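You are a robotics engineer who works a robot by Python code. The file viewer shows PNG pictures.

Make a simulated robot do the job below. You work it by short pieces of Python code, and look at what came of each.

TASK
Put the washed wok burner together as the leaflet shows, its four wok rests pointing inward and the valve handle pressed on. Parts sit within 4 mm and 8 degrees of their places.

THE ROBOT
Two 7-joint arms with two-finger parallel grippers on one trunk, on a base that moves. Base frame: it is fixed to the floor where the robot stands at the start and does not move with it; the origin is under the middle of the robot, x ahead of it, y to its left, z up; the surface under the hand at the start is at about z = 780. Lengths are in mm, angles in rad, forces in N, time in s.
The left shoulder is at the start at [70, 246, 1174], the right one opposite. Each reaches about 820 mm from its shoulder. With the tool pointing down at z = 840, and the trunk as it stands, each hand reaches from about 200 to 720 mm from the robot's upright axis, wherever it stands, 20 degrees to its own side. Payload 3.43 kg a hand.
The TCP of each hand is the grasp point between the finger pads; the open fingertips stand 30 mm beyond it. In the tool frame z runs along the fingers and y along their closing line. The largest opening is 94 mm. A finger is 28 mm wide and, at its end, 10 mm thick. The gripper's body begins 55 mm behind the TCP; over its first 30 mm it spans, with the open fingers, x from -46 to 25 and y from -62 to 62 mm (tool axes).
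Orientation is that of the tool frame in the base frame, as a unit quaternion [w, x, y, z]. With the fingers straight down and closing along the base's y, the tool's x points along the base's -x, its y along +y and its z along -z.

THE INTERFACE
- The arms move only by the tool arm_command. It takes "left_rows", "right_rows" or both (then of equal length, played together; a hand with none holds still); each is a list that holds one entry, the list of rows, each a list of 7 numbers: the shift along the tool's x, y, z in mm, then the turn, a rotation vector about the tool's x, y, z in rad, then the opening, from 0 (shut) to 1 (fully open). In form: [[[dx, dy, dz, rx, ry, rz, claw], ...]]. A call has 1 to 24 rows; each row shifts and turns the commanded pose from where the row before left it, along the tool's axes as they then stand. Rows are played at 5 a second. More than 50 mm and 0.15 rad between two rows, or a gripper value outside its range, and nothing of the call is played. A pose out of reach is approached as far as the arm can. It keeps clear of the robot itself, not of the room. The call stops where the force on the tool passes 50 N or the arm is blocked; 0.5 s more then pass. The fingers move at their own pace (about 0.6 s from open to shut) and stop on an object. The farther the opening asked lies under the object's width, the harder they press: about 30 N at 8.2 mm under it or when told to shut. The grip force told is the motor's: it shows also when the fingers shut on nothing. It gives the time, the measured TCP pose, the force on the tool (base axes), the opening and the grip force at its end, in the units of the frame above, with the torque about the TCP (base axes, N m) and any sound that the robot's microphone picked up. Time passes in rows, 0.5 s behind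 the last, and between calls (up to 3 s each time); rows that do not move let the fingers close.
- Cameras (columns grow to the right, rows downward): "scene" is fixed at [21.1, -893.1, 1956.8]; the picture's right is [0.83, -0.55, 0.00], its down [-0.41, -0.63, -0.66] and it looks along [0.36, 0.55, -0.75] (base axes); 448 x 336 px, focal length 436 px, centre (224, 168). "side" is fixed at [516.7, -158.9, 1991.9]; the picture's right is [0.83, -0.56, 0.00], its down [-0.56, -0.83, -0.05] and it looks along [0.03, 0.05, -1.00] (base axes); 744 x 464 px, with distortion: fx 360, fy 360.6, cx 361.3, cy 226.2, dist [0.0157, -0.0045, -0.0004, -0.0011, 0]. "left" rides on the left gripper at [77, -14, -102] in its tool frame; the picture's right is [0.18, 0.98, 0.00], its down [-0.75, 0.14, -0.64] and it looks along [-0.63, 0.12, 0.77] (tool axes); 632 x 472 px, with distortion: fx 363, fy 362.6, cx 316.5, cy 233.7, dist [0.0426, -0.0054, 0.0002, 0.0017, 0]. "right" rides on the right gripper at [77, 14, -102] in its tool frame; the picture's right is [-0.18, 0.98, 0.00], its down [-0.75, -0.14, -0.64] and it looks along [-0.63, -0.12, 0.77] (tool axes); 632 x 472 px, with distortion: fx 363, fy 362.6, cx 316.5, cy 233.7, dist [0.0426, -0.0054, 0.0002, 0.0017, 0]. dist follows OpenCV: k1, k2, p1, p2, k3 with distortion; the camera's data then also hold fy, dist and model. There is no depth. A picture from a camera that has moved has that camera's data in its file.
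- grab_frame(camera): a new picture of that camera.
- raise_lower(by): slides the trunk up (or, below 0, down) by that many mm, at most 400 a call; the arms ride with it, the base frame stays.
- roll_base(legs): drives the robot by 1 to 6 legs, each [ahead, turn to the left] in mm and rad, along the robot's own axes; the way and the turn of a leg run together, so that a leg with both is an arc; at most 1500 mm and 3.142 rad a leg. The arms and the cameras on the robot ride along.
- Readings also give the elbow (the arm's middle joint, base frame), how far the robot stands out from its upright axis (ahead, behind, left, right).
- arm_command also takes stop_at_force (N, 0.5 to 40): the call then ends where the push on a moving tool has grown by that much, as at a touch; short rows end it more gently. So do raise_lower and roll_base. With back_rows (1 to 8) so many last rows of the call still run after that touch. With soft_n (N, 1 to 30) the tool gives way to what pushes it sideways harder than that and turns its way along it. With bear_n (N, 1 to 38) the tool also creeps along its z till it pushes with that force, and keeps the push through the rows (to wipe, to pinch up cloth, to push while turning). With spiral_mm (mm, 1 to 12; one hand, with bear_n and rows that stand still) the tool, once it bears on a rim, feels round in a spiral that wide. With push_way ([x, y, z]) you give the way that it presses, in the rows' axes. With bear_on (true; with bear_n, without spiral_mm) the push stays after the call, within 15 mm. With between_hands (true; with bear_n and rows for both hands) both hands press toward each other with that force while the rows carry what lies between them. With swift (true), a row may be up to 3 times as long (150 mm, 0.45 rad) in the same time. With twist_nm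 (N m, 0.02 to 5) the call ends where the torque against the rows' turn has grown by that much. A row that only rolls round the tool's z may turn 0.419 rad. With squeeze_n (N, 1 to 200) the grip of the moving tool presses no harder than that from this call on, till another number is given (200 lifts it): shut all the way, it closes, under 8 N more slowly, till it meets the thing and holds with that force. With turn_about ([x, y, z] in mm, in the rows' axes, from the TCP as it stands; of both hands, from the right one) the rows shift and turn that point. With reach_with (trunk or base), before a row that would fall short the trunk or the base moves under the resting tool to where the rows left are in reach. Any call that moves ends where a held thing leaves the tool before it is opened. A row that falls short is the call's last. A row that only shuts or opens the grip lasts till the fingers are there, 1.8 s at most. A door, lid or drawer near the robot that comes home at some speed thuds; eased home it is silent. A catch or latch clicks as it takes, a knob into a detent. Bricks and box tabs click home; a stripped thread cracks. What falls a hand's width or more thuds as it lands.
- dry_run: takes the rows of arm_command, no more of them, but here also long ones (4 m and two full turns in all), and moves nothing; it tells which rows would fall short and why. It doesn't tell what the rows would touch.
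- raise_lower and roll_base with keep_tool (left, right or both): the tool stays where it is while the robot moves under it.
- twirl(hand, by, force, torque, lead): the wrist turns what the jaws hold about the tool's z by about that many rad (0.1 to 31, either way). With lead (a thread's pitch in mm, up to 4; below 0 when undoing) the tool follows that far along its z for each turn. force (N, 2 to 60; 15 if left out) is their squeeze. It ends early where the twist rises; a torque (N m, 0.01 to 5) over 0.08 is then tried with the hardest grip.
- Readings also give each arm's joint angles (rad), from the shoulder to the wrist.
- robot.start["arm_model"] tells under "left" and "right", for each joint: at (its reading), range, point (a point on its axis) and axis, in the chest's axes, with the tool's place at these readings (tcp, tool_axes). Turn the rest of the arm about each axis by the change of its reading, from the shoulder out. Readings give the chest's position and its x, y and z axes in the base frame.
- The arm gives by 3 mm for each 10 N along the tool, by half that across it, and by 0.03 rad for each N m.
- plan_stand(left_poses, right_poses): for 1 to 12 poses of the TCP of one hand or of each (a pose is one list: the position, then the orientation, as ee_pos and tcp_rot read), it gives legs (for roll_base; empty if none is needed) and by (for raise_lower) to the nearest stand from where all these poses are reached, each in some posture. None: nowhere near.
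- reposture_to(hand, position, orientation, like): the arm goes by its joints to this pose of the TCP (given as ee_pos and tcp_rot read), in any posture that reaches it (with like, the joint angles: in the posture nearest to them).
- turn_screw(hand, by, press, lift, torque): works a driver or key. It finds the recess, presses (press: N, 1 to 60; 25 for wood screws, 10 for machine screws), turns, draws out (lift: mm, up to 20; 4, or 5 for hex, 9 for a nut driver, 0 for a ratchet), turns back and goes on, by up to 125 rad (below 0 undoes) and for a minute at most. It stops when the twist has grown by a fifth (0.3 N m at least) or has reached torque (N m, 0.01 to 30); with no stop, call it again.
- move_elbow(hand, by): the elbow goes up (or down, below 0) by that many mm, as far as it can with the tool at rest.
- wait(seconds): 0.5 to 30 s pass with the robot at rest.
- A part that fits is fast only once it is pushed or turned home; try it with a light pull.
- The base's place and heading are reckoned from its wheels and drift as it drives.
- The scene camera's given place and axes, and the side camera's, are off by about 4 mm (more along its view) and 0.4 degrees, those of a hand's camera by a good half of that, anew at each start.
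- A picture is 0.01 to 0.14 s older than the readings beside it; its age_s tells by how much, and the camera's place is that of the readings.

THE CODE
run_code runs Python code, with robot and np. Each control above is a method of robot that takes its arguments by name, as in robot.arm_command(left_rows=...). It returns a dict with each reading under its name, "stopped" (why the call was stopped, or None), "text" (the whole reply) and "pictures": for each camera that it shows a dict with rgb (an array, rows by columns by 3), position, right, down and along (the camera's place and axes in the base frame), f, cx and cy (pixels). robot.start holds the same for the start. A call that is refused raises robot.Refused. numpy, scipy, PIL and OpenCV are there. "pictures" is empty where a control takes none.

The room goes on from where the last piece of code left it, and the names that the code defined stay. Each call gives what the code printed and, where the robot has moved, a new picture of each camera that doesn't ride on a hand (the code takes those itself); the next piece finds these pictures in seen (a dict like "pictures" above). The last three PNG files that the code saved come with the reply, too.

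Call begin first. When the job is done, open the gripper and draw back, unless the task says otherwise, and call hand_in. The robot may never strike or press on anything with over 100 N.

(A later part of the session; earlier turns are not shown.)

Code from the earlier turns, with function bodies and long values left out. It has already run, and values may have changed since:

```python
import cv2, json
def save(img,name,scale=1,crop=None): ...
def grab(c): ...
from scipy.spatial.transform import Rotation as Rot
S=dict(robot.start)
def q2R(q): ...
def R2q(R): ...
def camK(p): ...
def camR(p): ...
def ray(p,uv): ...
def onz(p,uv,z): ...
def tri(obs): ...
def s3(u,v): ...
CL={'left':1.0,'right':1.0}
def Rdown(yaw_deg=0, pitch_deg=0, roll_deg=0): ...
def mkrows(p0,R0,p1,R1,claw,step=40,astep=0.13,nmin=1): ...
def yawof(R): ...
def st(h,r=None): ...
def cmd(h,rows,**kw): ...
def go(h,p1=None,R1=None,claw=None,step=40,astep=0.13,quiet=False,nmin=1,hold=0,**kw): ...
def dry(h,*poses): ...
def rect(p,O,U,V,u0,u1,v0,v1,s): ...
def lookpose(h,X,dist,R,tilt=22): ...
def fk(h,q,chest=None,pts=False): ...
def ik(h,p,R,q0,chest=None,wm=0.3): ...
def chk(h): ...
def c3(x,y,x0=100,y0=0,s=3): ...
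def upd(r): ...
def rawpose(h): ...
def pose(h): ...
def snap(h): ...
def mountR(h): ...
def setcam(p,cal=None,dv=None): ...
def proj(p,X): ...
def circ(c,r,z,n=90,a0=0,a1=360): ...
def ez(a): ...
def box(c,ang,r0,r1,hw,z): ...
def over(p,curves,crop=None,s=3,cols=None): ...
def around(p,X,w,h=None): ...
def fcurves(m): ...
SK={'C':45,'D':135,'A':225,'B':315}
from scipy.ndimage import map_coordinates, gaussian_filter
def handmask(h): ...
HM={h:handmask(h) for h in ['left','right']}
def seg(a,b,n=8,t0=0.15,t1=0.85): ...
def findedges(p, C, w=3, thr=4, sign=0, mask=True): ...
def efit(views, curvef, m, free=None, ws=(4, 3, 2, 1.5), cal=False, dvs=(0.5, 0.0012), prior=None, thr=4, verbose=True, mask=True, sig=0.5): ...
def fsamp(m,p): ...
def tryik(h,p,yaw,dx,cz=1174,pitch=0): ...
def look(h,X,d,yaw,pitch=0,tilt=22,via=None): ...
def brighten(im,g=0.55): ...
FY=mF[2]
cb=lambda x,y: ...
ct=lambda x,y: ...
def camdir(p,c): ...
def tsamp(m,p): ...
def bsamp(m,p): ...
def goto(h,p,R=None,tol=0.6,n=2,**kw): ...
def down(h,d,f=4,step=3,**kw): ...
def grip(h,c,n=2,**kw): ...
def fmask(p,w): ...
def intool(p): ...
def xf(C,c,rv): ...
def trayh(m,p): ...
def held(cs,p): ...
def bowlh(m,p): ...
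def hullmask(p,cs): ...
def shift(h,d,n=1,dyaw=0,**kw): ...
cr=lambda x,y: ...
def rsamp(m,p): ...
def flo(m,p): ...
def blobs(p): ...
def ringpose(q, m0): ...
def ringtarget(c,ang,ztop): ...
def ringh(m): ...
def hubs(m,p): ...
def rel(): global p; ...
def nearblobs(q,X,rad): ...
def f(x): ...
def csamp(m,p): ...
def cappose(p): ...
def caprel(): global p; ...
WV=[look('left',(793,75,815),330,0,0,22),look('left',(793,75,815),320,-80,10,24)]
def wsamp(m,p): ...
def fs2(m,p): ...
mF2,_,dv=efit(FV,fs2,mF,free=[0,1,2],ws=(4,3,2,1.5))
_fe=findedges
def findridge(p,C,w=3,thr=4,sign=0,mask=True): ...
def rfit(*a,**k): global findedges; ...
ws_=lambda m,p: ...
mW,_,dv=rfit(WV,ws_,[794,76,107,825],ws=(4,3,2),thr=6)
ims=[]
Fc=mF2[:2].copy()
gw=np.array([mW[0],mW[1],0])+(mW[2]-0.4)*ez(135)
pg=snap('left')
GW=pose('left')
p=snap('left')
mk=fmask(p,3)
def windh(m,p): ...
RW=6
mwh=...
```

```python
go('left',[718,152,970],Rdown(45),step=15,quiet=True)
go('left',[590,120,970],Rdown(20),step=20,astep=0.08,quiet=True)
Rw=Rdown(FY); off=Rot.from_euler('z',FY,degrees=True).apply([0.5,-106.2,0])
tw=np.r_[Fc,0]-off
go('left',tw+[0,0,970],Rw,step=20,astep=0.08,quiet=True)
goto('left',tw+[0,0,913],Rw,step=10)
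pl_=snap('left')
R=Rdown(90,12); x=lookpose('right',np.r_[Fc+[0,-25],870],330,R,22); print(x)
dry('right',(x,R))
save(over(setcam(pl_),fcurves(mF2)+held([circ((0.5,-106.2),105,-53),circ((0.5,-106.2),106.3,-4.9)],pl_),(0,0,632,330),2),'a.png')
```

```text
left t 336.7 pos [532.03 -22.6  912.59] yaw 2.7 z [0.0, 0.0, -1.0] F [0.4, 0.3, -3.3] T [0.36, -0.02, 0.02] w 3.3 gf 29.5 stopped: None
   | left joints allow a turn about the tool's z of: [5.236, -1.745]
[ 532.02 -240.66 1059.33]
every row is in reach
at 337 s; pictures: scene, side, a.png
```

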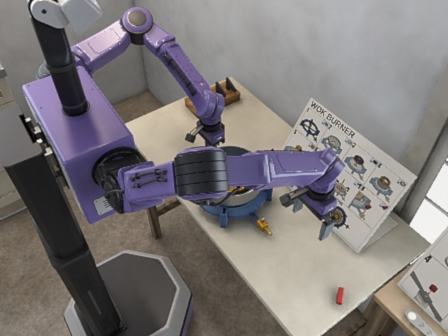

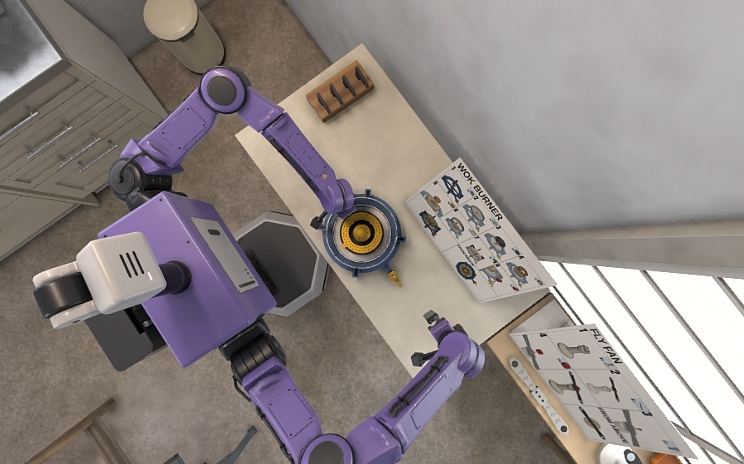

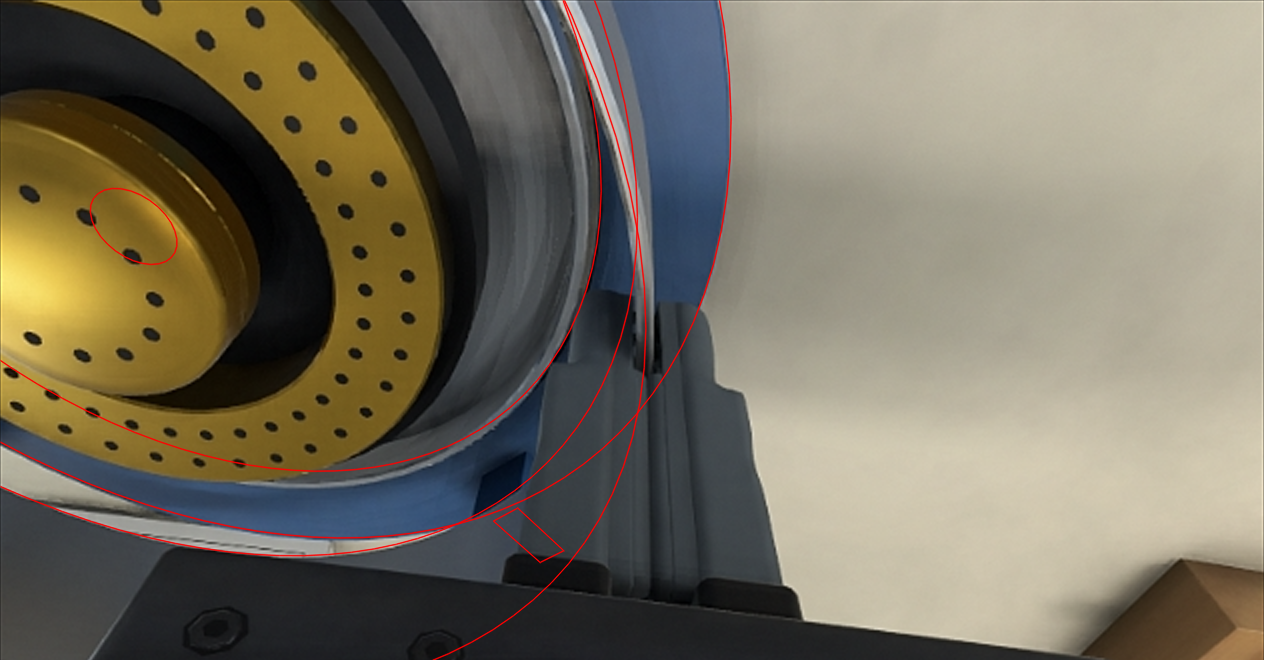

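```python
shift('left',[0.2,0.5,0])
down('left',34,3,1.5)
p=snap('left'); st('left')
save(over(setcam(p),fcurves(mF2)+held([circ((0.5,-106.2),105,-53),circ((0.5,-106.2),106.3,-4.9)],p),(0,0,632,330),2),'a.png')
```

```text
left t 342.5 pos [531.79 -22.76 883.65] yaw 2.7 z [0.004, -0.001, -1.0] F [0.8, -0.3, -1.4] T [0.27, -0.03, -0.01] w 3.3 gf 29.7 stopped: stopped in row 22 (left hand): the force on the tool changed by as much as was asked; the commanded pose now lies on the row's line, as far along as the tool got
   | left joints allow a turn about the tool's z of: [5.061, -1.745]
   | stopped in row 22 (left hand): the force on the tool changed by as much as was asked; the commanded pose now lies on the row's line, as far along as the tool got
left t 343.0 pos [532.54 -22.87 883.77] yaw 2.8 z [0.002, -0.001, -1.0] F [-1.0, -0.1, -1.9] T [0.23, -0.12, 0.06] w 3.3 gf 30.3 stopped: None
at 343 s; pictures: scene, side, a.png
```

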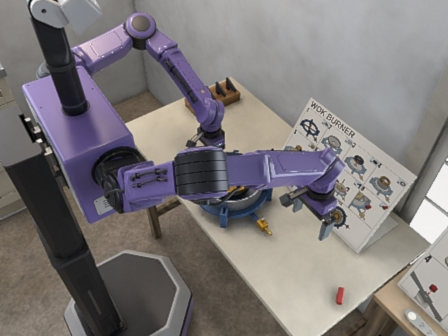

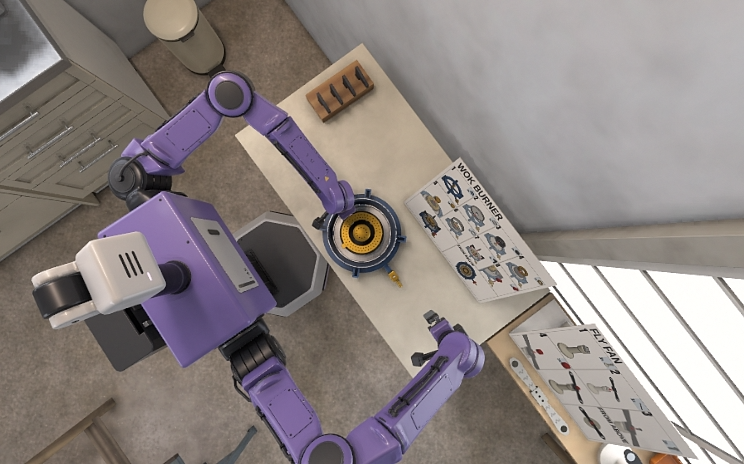

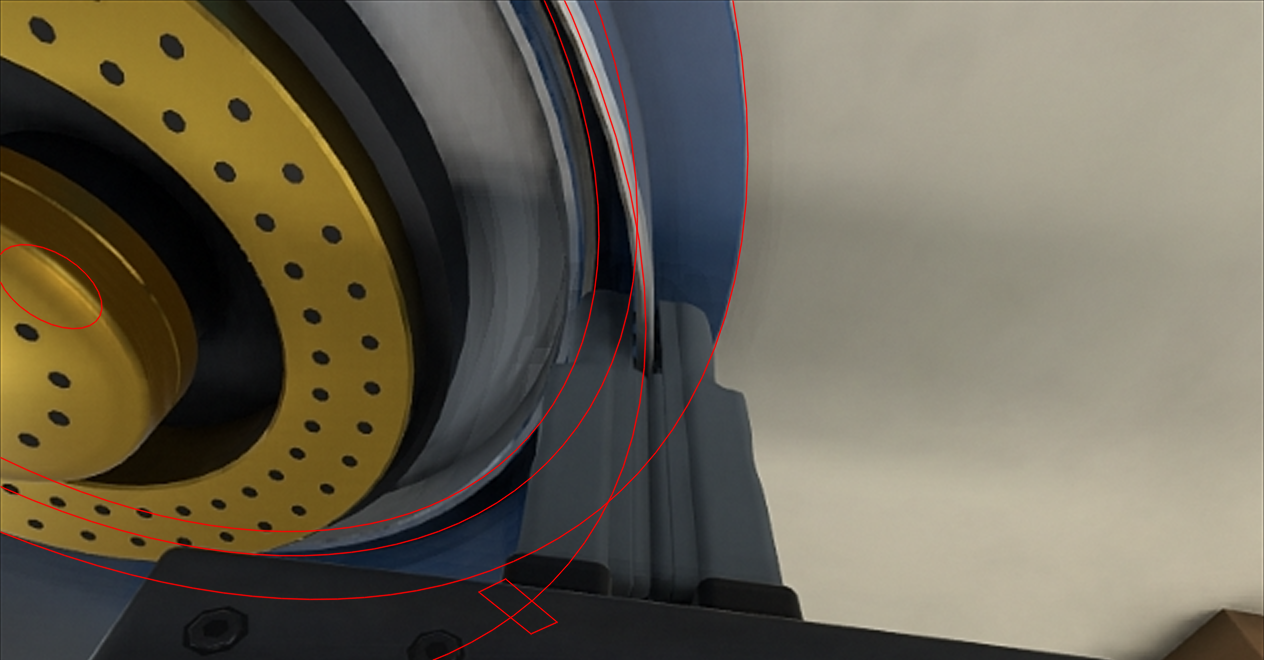

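```python
grip('left',0.2,3)
shift('left',[0,0,60],6)
CL['left']=1.0
go('left',pose('left')[0]+[0,0,40],None,quiet=True)
p=look('left',np.r_[Fc,850],340,-45,0,20)
RW=3
m2,_,_=rfit([p],ws_,[Fc[0],Fc[1],106.3,878.6],free=[0,1,3],ws=(3,2),thr=6,dvs=(0.01,1e-5))
mm,_,_=efit([p],fs2,mF2,free=[0,1,2],ws=(2,1.5),dvs=(0.01,1e-5))
save(over(setcam(p),ws_(m2,p)+fcurves(mm)[2:6],(100,0,532,300),3),'a.png')
go('left',[560,240,1030],Rdown(0))
r=upd(robot.roll_base(legs=[[0,-0.47]])); print(r['text'])
```

```text
left t 343.9 pos [531.51 -22.66 883.24] yaw 2.7 z [0.002, -0.001, -1.0] F [0.3, -0.1, -0.3] T [0.0, 0.03, -0.02] w 18.5 gf 0.0 stopped: None
   | left joints allow a turn about the tool's z of: [5.061, -1.745]
m [ 537.69 -128.26  106.3   878.48] 
sd [0.18 0.14 0.27]
n,medres [(88, 0.27)]
m [ 537.45 -127.67    2.72  126.99   95.56  830.36  113.83  136.62    4.89  852.81    7.98  864.72] 
sd [0.16 0.16 0.06]
n,medres [(72, 0.21)]
left t 351.2 pos [ 559.9   240.36 1029.02] yaw 0.0 z [-0.001, -0.007, -1.0] F [0.3, 0.4, 0.6] T [0.0, -0.01, 0.01] w 94.0 gf 0.0 stopped: None
   | left joints allow a turn about the tool's z of: [5.061, -2.967]
time_s: 353.1
left_ee_pos: [620.6, 10.2, 1029.7]
left_tcp_rot: [-0.001, 0.233, 0.972, -0.001]
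left_contact_force: [-0.1, 0.0, 0.1]
left_torque: [0.0, 0.04, -0.03]
left_gripper_width: 94.0
left_gripper_force: 0.0
left_joint angles: [2.063, 1.058, 1.154, 2.026, -0.791, -1.792, 1.466]
left_elbow: [529.8, 334.4, 1241.3]
right_ee_pos: [300.6, -622.5, 1031.9]
right_tcp_rot: [0.0, 0.233, 0.972, -0.001]
right_contact_force: [0.9, 0.5, -0.2]
right_torque: [0.01, -0.02, 0.01]
right_gripper_width: 94.1
right_gripper_force: 0.1
right_joint angles: [2.894, 0.742, -0.194, 1.766, -0.421, -1.232, 0.335]
right_elbow: [42.6, -467.9, 1370.3]
trunk travel left (down, up): [-753.0, 87.0]
robot x, y, heading: [106.8, 1.9, -0.468]
stands out: [505.0, 272.0, 560.0, 531.0]
chest position: [111.5, 0.1, 1173.8]
chest axes: [[0.8918, -0.4523, -0.0002], [0.4523, 0.8918, -0.0004], [0.0004, 0.0003, 1.0]]
at 353 s; pictures: scene, side, a.png
```

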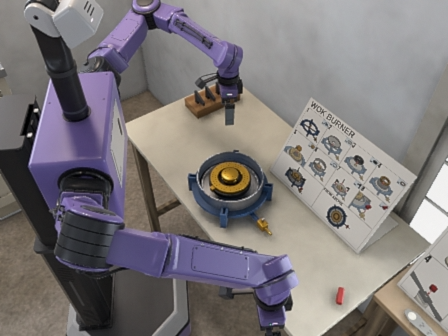

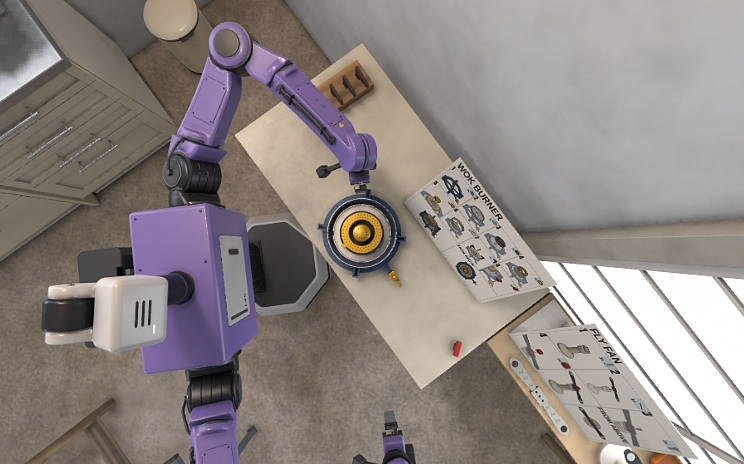

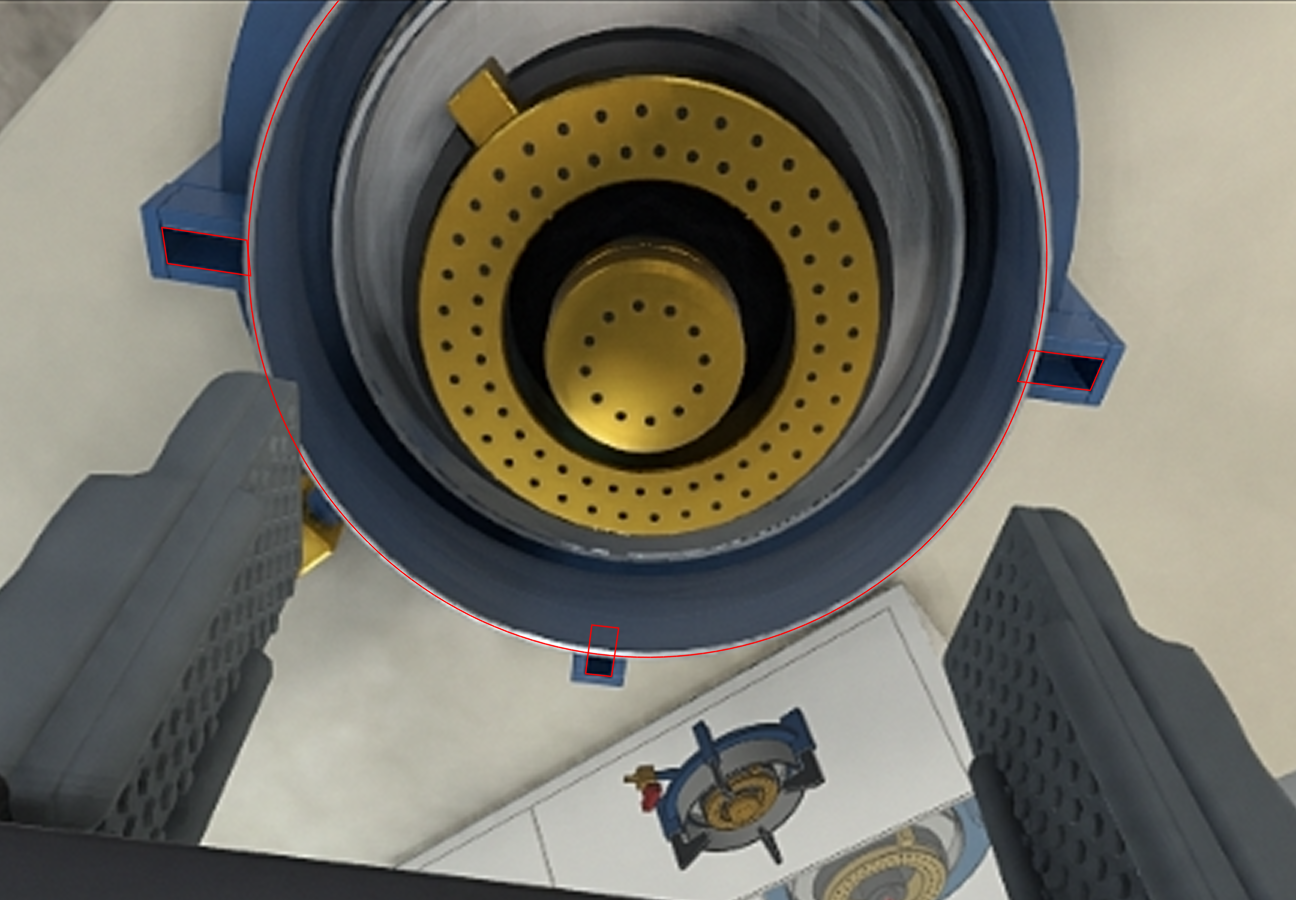

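```python
print(pose('left')[0],fk('left',S['left_joint angles'])[0])
KV=[look('left',(700,300,850),230,0,30,22), look('left',(745,300,860),260,-45,10,22), look('left',(745,300,860),260,-88,0,22)]
for i,p in enumerate(KV): save(brighten(over(setcam(p),[],(130,0,510,260),3),0.7),f'v{i}.png')
```

```text
[ 620.62   10.16 1029.79] [ 620.64   10.14 1029.85]
at 360 s; pictures: scene, side, v0.png, v1.png, v2.png
```

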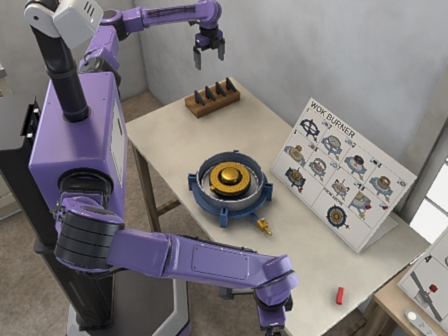

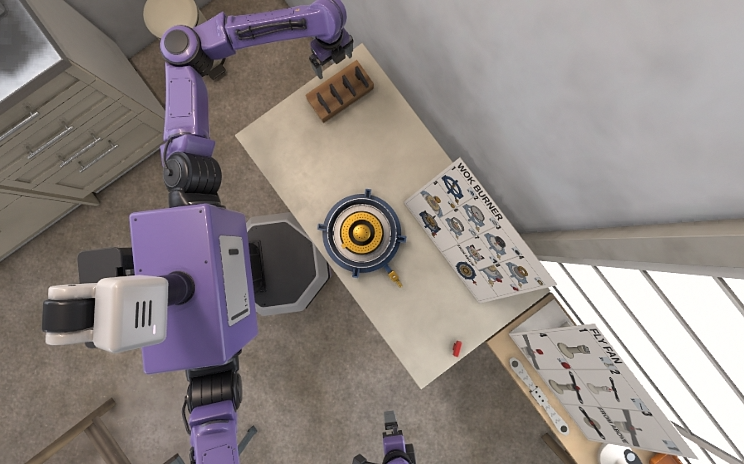

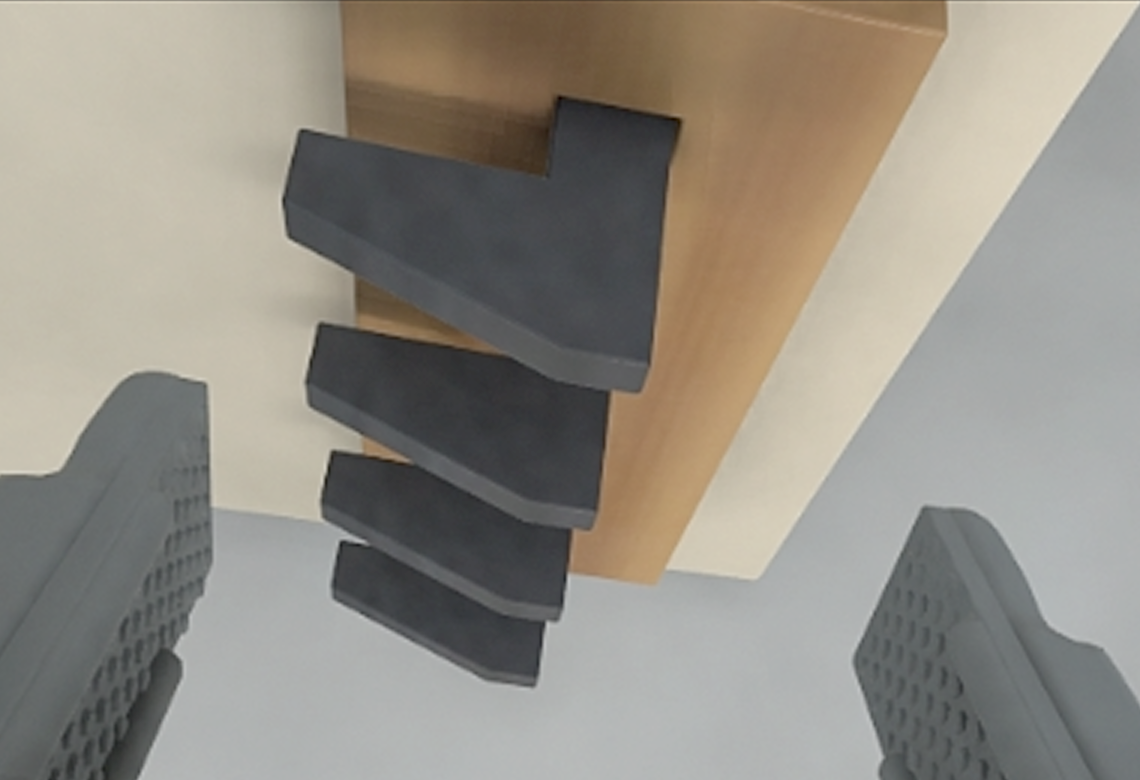

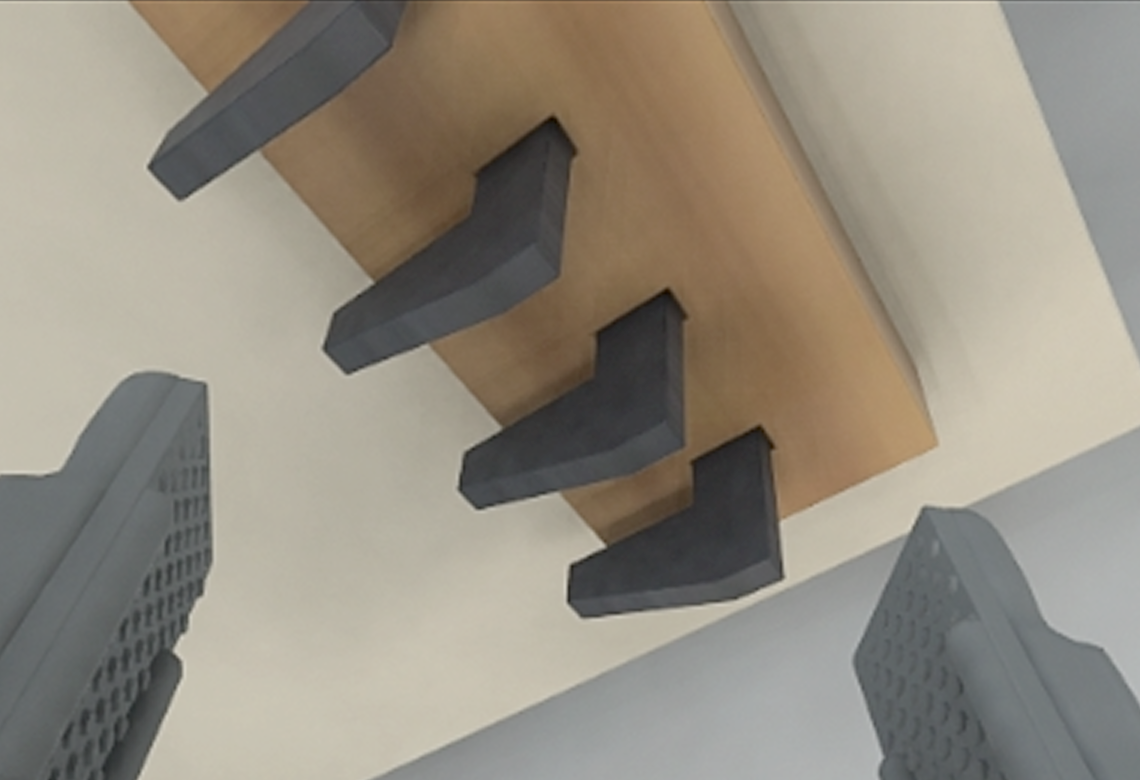

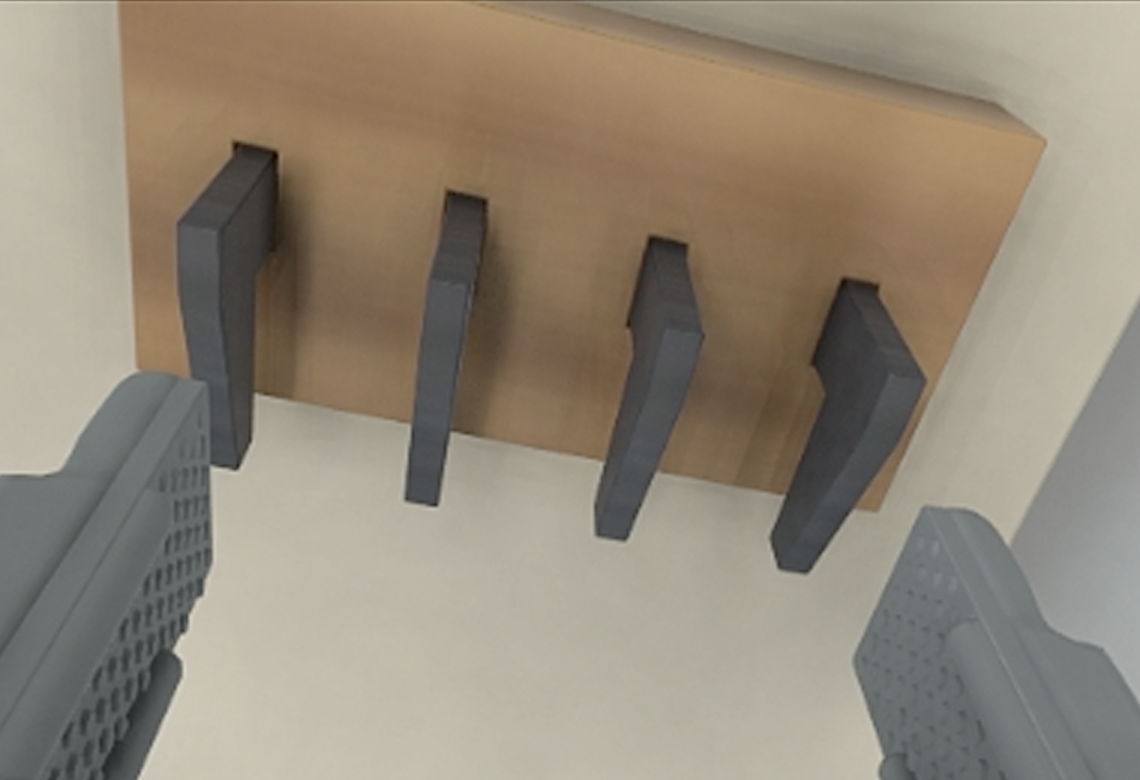

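```python
k0,k1,k2=[setcam(p) for p in KV]; ck=lambda x,y:c3(x,y,130,0,3)
for a,b in [((648,363),(179,223)),((594,511),(430,279)),((561,608),(665,329)),((538,676),(889,375)),((306,381),(405,500)),((321,502),(596,536)),((331,589),(778,570)),((680,120),(233,141))]:
    print(tri([(k0,ck(*a)),(k2,ck(*b))]))
X0=tri([(k0,ck(648,363)),(k2,ck(179,223))])[0]
for uv in [(301,129),(283,200),(557,348),(648,363),(548,177),(560,98),(680,120)]:
    v=ray(k0,ck(*uv))[0]; print(k0['position']+v*(X0[0]-k0['position'][0])/v[0]-X0)
```

```text
(array([666.68, 315.03, 873.48]), [[0.2, -0.1], [0.1, 0.2]])
(array([716.25, 315.49, 873.63]), [[0.4, -0.1], [0.1, 0.5]])
(array([765.69, 316.34, 873.66]), [[0.2, -0.1], [0.0, 0.2]])
(array([815.42, 317.23, 873.34]), [[-0.1, 0.0], [0.0, -0.1]])
(array([717.15, 252.54, 853.56]), [[0.3, -0.1], [0.0, 0.3]])
(array([767.06, 253.27, 853.82]), [[0.2, -0.1], [-0.0, 0.2]])
(array([816.54, 254.1 , 854.65]), [[0.3, -0.1], [-0.0, 0.4]])
(array([665.42, 317.41, 821.3 ]), [[0.6, -0.2], [0.2, 0.6]])
[  0.   -62.72 -34.07]
[  0.   -63.14 -18.74]
[  0.  -15.5   0.3]
[ 0.   -0.12  0.06]
[  0.   -20.33 -34.56]
[  0.   -19.87 -52.76]
[  0.     2.3  -53.41]
at 360 s; pictures: none, as the robot has not moved
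```

```python
go('left',[700,150,1030],Rdown(-88),quiet=True)
FV=[look('left',np.r_[Fc,850],330,-90,0,20),look('left',np.r_[Fc,850],330,0,0,20)]
mr=[ringpose(setcam(p),[537.8,-128,871.5,0,0,182.4]) for p in FV]
save(np.hstack([over(setcam(p),fcurves(mF2),(110,0,530,300),1.7) for p in FV]),'a.png')
for k,y in [('C',-132.3),('D',-42.3),('A',47.7),('B',-222.3)]:
    X=np.r_[Fc,0]+123*ez(SK[k]+2.7)
    print(k); dry('left',((700,303,980),Rdown(-89)),((X+[700,303,0])/2+[0,0,1000],Rdown((y-89)/2)),(X+[0,0,1000],Rdown(y)),(X+[0,0,915],Rdown(y)))
dry('left',((820,305,980),Rdown(-89)),((820,305,877),Rdown(-89)))
```

```text
ring [ 535.68 -129.77  872.53] tilt [0.11 0.06] ang 182.15 72 0.09
ring [ 536.8  -130.43  872.88] tilt [0.06 0.03] ang 182.27 72 0.1
C
every row is in reach
D
every row is in reach
A
every row is in reach
B
every row is in reach
every row is in reach
at 369 s; pictures: scene, side, a.png
```

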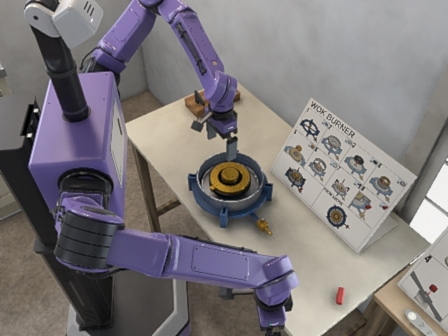

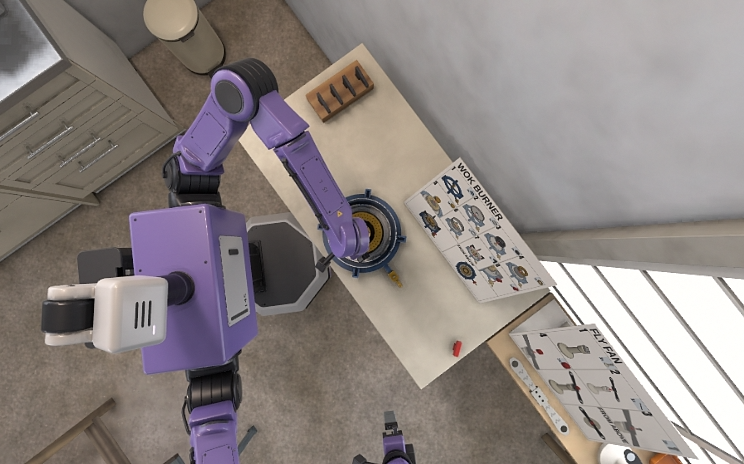

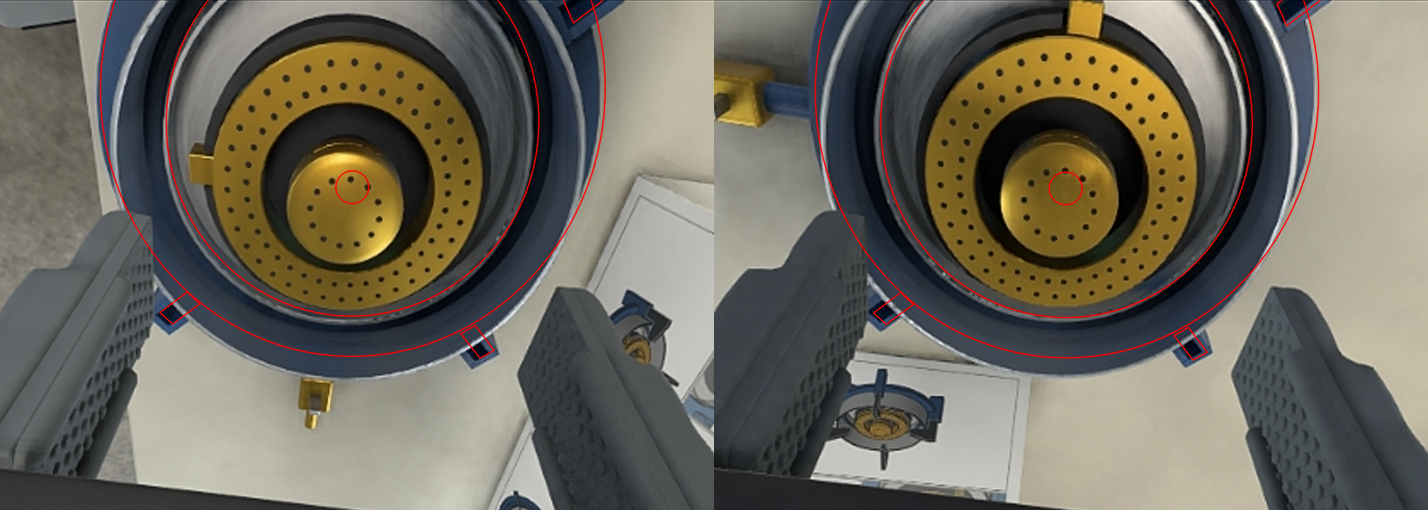

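```python
Fc=np.array([536.4,-130.1]); FY=2.55
RESTS=[np.array(x) for x in [(670.7,315.1),(720.25,315.6),(769.7,316.4),(819.4,317.3)]]
TL=88.
def restedges(m,p=None,tl=None,dense=True):
    # m: back-top centre xyz, yaw deg, lean x,y (local)
    tl=TL if tl is None else tl
    cs=[]
    for w in (-4,4):
        cs+=[seg((0,w,0),(15.5,w,0),6),seg((15.5,w,0),(63,w,-19),12),seg((0,w,0),(0,w,-tl),16,0.08,0.92)]
    cs+=[seg((0,-4,0),(0,4,0),5,.2,.8),seg((63,-4,-19),(63,4,-19),5,.2,.8)]
    R=Rot.from_euler('z',m[3],degrees=True)*Rot.from_rotvec([m[4],m[5],0])
    return [R.apply(C)+m[:3] for C in cs]
def restout(m,tl=None):
    tl=TL if tl is None else tl
    R=Rot.from_euler('z',m[3],degrees=True)*Rot.from_rotvec([m[4],m[5],0])
    cs=[np.array([(0,w,0),(15.5,w,0),(63,w,-19),(63,w,-34.5),(20,w,-34.5),(20,w,-tl),(0,w,-tl),(0,w,0)]) for w in(-4,4)]+[np.array([(0,-4,z),(0,4,z)]) for z in (0,-tl)]
    return [R.apply(C)+m[:3] for C in cs]
def hover_rest(i):
    global p,mk
    g=np.r_[RESTS[i],0]+13*ez(-89)
    p0=pose('left')[0]
    go('left',g+[0,0,990],Rdown(-89),claw=0.32,quiet=True,step=35)
    goto('left',g+[0,0,918],Rdown(-89),step=15,n=1)
    p=snap('left'); mk=fmask(p,S['left_gripper_width'])
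    m,_,_=efit([p],lambda m,p:restedges(m,p,50),[*RESTS[i],873.5,-89,0,0],free=[0,1,3,4],ws=(4,3,2,1.5),thr=3,mask=mk,dvs=(0.01,1e-5),prior=[3,3,1,2,0.02,0.02])
    save(brighten(over(setcam(p),restout(m,52),(200,40,440,280),4),0.7),'a.png')
    return m
go('left',[600,50,1030],Rdown(-50),quiet=True)
m=hover_rest(0)
```

```text
left t 376.6 pos [671.79 302.53 917.96] yaw -89.2 z [0.006, -0.004, -1.0] F [-0.3, -0.4, -0.1] T [-0.02, -0.02, -0.02] w 30.1 gf 0.1 stopped: None
   | left joints allow a turn about the tool's z of: [2.967, -3.316]
m [669.04 314.77 873.5  -88.68   0.02   0.  ] 
sd [0.13 0.22 0.24 0.01]
n,medres [(58, 0.2)]
at 377 s; pictures: scene, side, a.png
```

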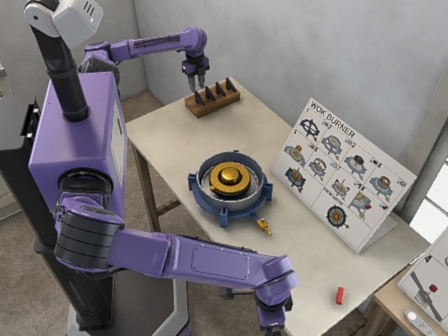

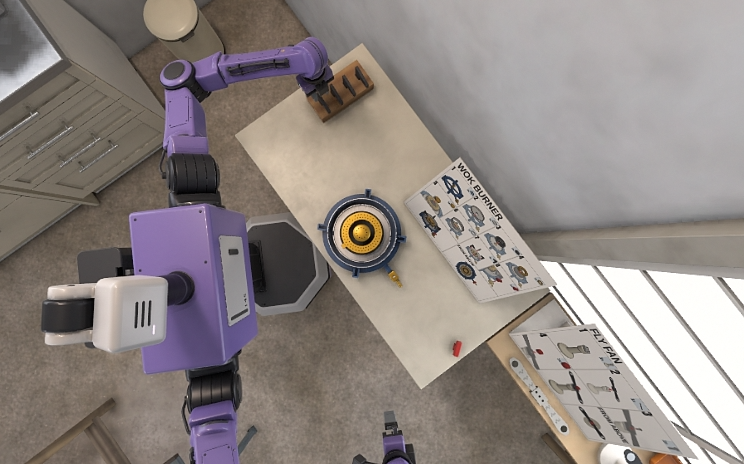

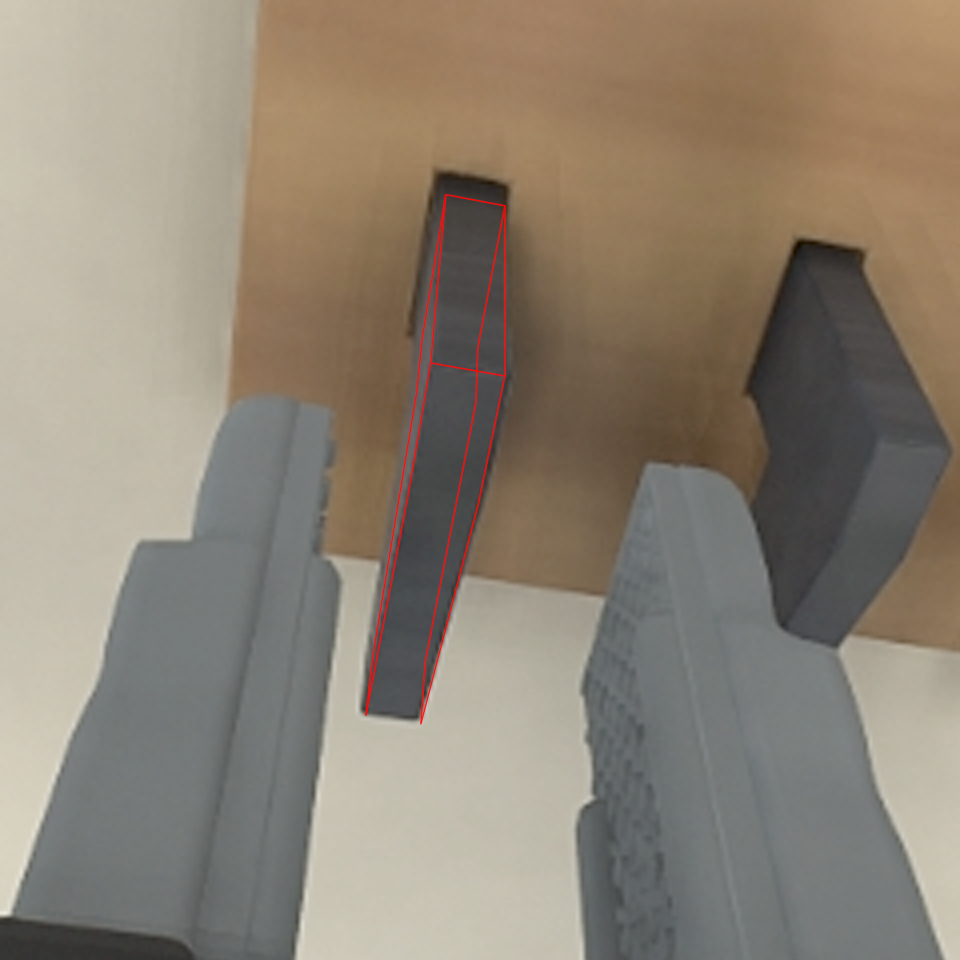

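```python
def take_rest(m,dx=0.0):
    global pg,p,mk,GK
    g=np.r_[m[:2],0]+13*ez(-89)+[dx,0,0]
    p0,R0=pose('left'); d=g-p0; 
    # straighten and align in one relative step
    go('left',[g[0],g[1],905],Rdown(-89),quiet=True,step=8)
    r=down('left',pose('left')[0][2]-877.5,4,3)
    if r['stopped']: return
    grip('left',0.0,3); GK=pose('left')
    pg=snap('left'); st('left')
    r=down('left',-48,8,3)
    if r['stopped']: return
    shift('left',[0,0,30],3)
    p=snap('left'); st('left'); mk=fmask(p,8)
take_rest(m,0.3)
mk_=[-13,0,-4,0,0,0]
save(brighten(np.hstack([over(setcam(intool(x)),restout(mk_),(250,60,390,260),5) for x in (pg,p)]),0.6),'a.png')
```

```text
left t 380.3 pos [669.9  300.97 878.51] yaw -89.3 z [-0.002, 0.002, -1.0] F [0.7, -0.6, 0.1] T [0.0, -0.01, -0.01] w 30.1 gf 0.1 stopped: None
   | left joints allow a turn about the tool's z of: [2.793, -3.316]
left t 381.2 pos [669.71 301.2  877.87] yaw -89.2 z [-0.004, 0.003, -1.0] F [-1.2, 0.1, 0.0] T [0.03, 0.02, 0.01] w 8.5 gf 30.1 stopped: None
   | left joints allow a turn about the tool's z of: [2.793, -3.316]
left t 381.7 pos [669.71 301.2  877.87] yaw -89.2 z [-0.004, 0.003, -1.0] F [-0.8, 0.1, 0.5] T [0.0, 0.01, 0.0] w 8.5 gf 30.3 stopped: None
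left t 385.3 pos [670.56 300.97 925.47] yaw -89.3 z [-0.004, 0.002, -1.0] F [0.4, -1.4, -2.6] T [-0.01, -0.02, -0.03] w 8.5 gf 29.6 stopped: None
   | left joints allow a turn about the tool's z of: [2.967, -3.316]
left t 386.9 pos [671.13 301.6  956.03] yaw -89.2 z [-0.003, 0.003, -1.0] F [-0.3, 0.9, -2.1] T [-0.01, 0.05, 0.0] w 8.5 gf 29.8 stopped: None
at 387 s; pictures: scene, side, a.png
```

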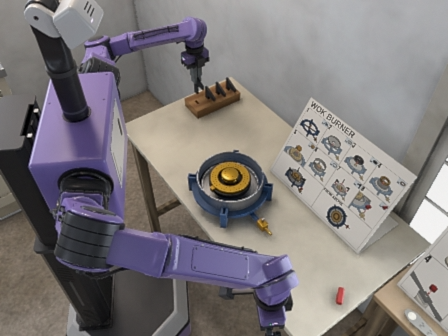

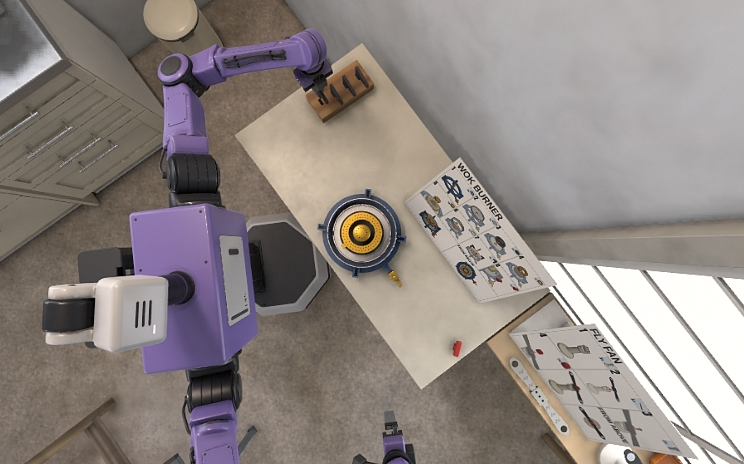

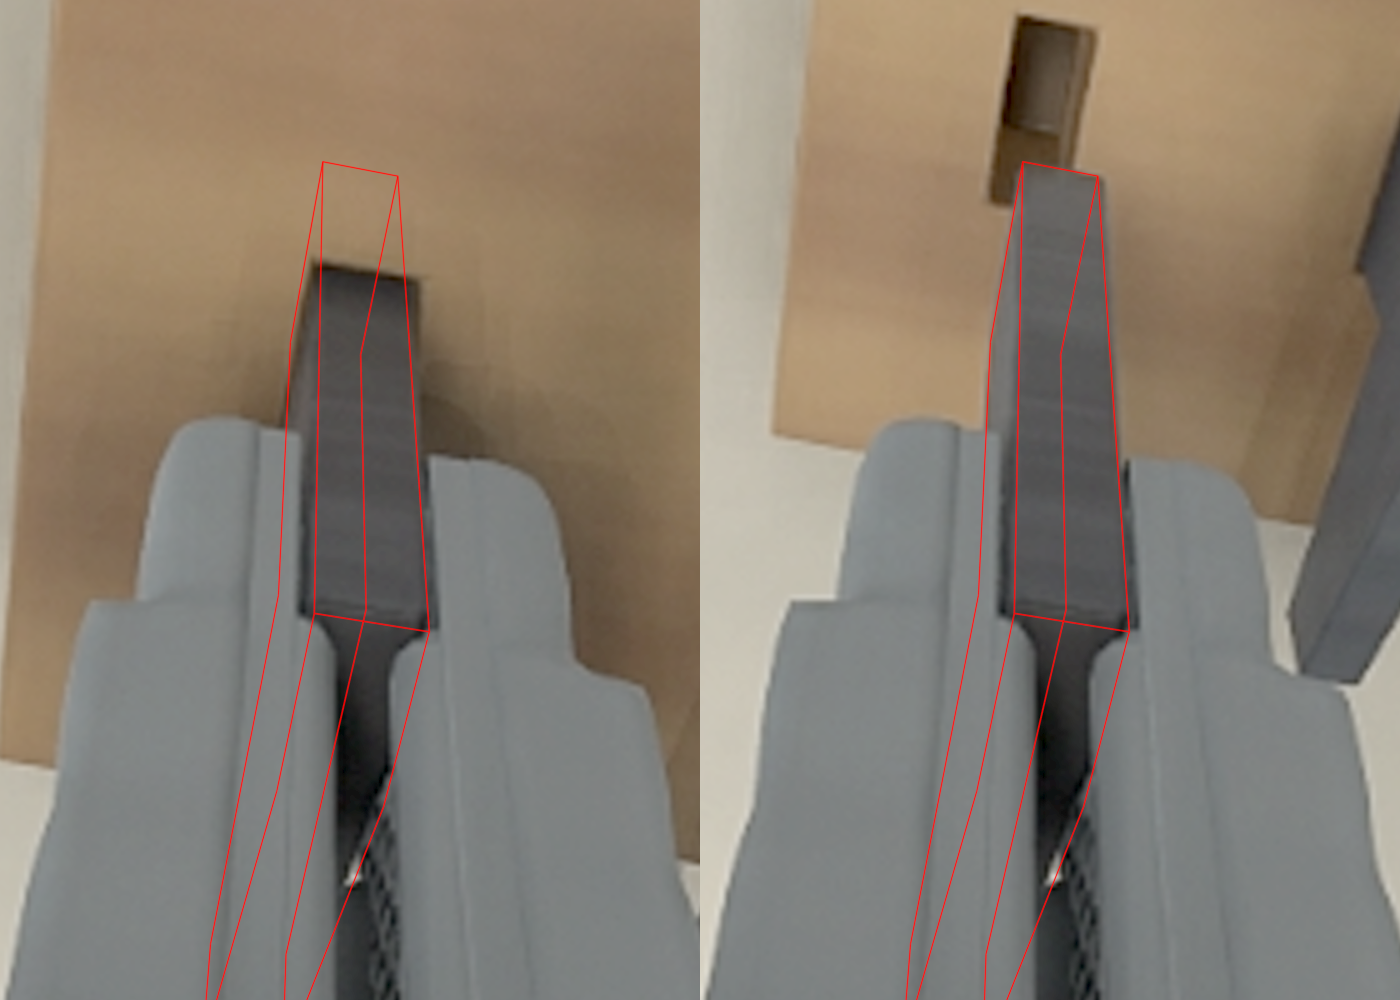

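```python
YW={'C':-132.45,'D':-42.45,'A':47.55,'B':-222.45}
def tang(p):
    # in-hand fit of tang's back face: returns model
    def e(m,p):
        cs=[seg((0,w,-30),(0,w,-TL),14,0.0,0.95) for w in(-4.2,4.2)][1:]+[seg((0,-4.2,-TL),(0,4.2,-TL),6,.2,.8),seg((20,-4.2,-TL),(0,-4.2,-TL),8,.1,.9)]
        R=Rot.from_rotvec([m[4],m[5],0]); return [R.apply(C)+m[:3] for C in cs]
    m,_,_=efit([intool(p)],e,[-13,0,-4,0,0,0],free=[0,1,4,5],ws=(2.5,2,1.5),thr=3,mask=mk,dvs=(0.01,1e-5),prior=[0.7,0.3,1,1,0.01,0.01],verbose=False)
    b=Rot.from_rotvec([m[4],m[5],0]).apply([10,0,-TL])+m[:3]; print('tang bottom in hand',b); return m,b
def sock(m,p):
    a=m[2]; c=np.array(m[:2])-125.2*ez(a)[:2]
    b=box(c,a,113.83,136.62,4.89,852.8); o=box(c,a,109.4,141.0,9.2,852.8)
    return [seg(b[0],b[1],14,.1,.92),seg(b[1],b[2],6,.15,.85),seg(b[2],b[3],14,.08,.9),seg(o[0],o[1],14,.3,.92),seg(o[2],o[3],14,.08,.7)]
def sockrel(k,name='a.png'):
    global p
    p=snap('left'); a=SK[k]+FY; c=Fc+125.2*ez(a)[:2]
    ro=held(restout(mt),p); m2=np.zeros((472,632),np.uint8)
    q=setcam(p); cv2.fillConvexPoly(m2,cv2.convexHull(proj(q,held([[xf(np.array([(s,w,z) for s in(0,20) for w in(-4.3,4.3) for z in (0,-TL)]),mt[:3],[mt[4],mt[5],0])][0]],p)[0]).astype(np.int32)),1)
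    M=mk|(cv2.dilate(m2,np.ones((3,3),np.uint8))>0)
    ms,_,_=efit([p],sock,[c[0],c[1],a],free=[0,1],ws=(3.5,2.5,1.5),thr=3,mask=M,dvs=(0.01,1e-5),verbose=False)
    bw=held([[tb_]],p)[0][0]; d=ms[:2]-bw[:2]
    print('socket',ms[:2],'nominal',c,'tang',bw,'d',d,'radial/tang',d@ez(a)[:2],d@ez(a+90)[:2],'yaw err',(yawof(p['tR'])-YW[k]+180)%360-180)
    cr=around(q,np.r_[c,853],45)
    save(brighten(np.hstack([over(q,[],cr,7),over(q,sock(ms,p)+ro,cr,7)]),0.6),name)
    return d
def to_socket(k):
    a=SK[k]+FY; X=np.r_[Fc,0]+125.2*ez(a)-Rot.from_euler('z',YW[k],degrees=True).apply([tb_[0],tb_[1],0])
    p0=pose('left')[0]
    go('left',[p0[0],p0[1],1025],Rdown(-89),quiet=True,step=25)
    mid=(X+[p0[0],p0[1],0])/2+[0,0,1025]
    for pp,y in [(mid,(YW[k]-89)/2),(X+[0,0,1025],YW[k])]:
        r=go('left',pp,Rdown(y),quiet=True,step=30,astep=0.12)
        if r['stopped'] or 'out of reach' in r['text']: print(r['text']); return False
    goto('left',X+[0,0,958],Rdown(YW[k]),step=14,n=1); return True
mt,tb_=tang(p)
if to_socket('B'): d=sockrel('B')
```

```text
tang bottom in hand [ -3.05   0.18 -92.  ]
left t 395.6 pos [ 626.69 -212.76  958.84] yaw 137.6 z [0.003, -0.001, -1.0] F [0.1, 0.3, -1.8] T [0.0, -0.02, 0.0] w 8.5 gf 29.6 stopped: None
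   | left joints allow a turn about the tool's z of: [1.222, -5.061]
socket [ 738.01 -314.19] nominal [ 628.78 -214.6 ] tang [ 629.05 -214.95  866.9 ] d [108.96 -99.24] radial/tang 147.38299138622529 0.3130140459673577 yaw err 0.016689358917119534
at 396 s; pictures: scene, side, a.png
```

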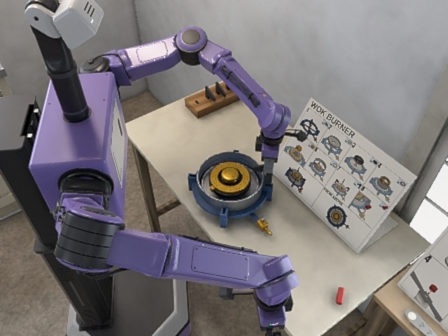

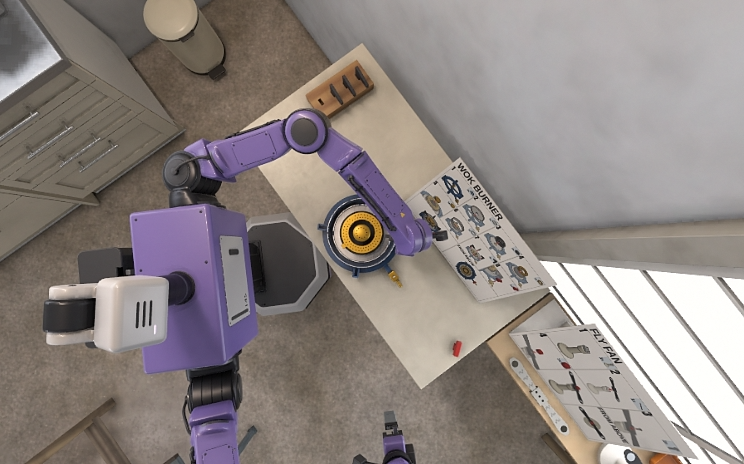

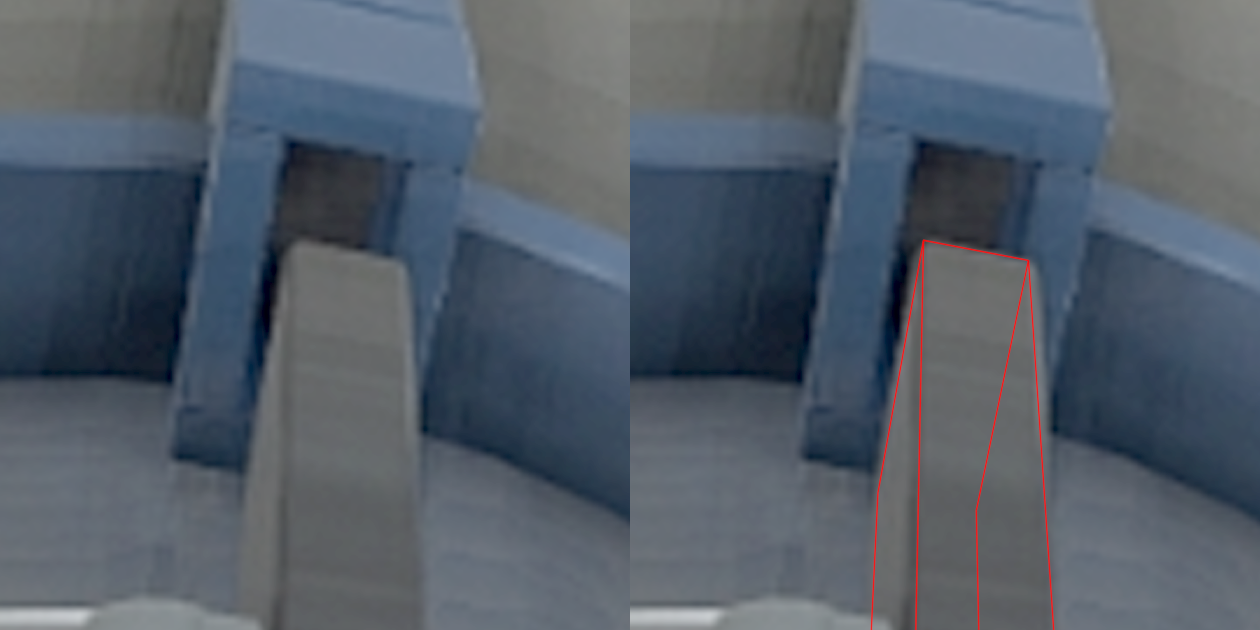

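```python
def sock(m,p):
    a=m[2]; c=np.array(m[:2])-125.2*ez(a)[:2]
    b=box(c,a,113.83,136.62,4.89,852.8); o=box(c,a,109.4,141.0,9.2,852.8)
    return [seg(b[0],b[1],14,.1,.92),seg(b[1],b[2],8,.15,.85),seg(b[2],b[3],14,.08,.9),seg(o[0],o[1],14,.3,.92),seg(o[2],o[3],14,.08,.7),seg(o[1],o[2],10,.15,.85)]
def sockrel(k,name='a.png'):
    global p
    p=snap('left'); a=SK[k]+FY; c=Fc+125.2*ez(a)[:2]
    ro=held(restout(mt),p); m2=np.zeros((472,632),np.uint8)
    q=setcam(p); cv2.fillConvexPoly(m2,cv2.convexHull(proj(q,held([xf(np.array([(s,w,z) for s in(0,20) for w in(-4.3,4.3) for z in (0,-TL)]),mt[:3],[mt[4],mt[5],0])],p)[0]).astype(np.int32)),1)
    M=mk|(cv2.dilate(m2,np.ones((5,5),np.uint8))>0)
    ms,_,_=efit([p],sock,[c[0],c[1],a],free=[0,1],ws=(4.5,3,2,1.5),thr=3,mask=M,dvs=(0.01,1e-5),verbose=False,prior=[2,2,1])
    bw=held([[tb_]],p)[0][0]; d=ms[:2]-bw[:2]
    print('socket',ms[:2],'nominal',c,'tang',bw,'d',d,'radial/tang %.2f %.2f'%(d@ez(a)[:2],d@ez(a+90)[:2]),'yaw err %.2f'%((yawof(p['tR'])-YW[k]+180)%360-180))
    cr=around(q,np.r_[c,853],45)
    save(brighten(np.hstack([over(q,[],cr,7),over(q,sock(ms,p)+ro,cr,7)]),0.6),name)
    return d
d=sockrel('B')
```

```text
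socket [ 630.45 -216.03] nominal [ 628.78 -214.6 ] tang [ 629.05 -214.95  866.89] d [ 1.4  -1.08] radial/tang 1.76 0.15 yaw err 0.02
at 397 s; pictures: scene, side, a.png
```

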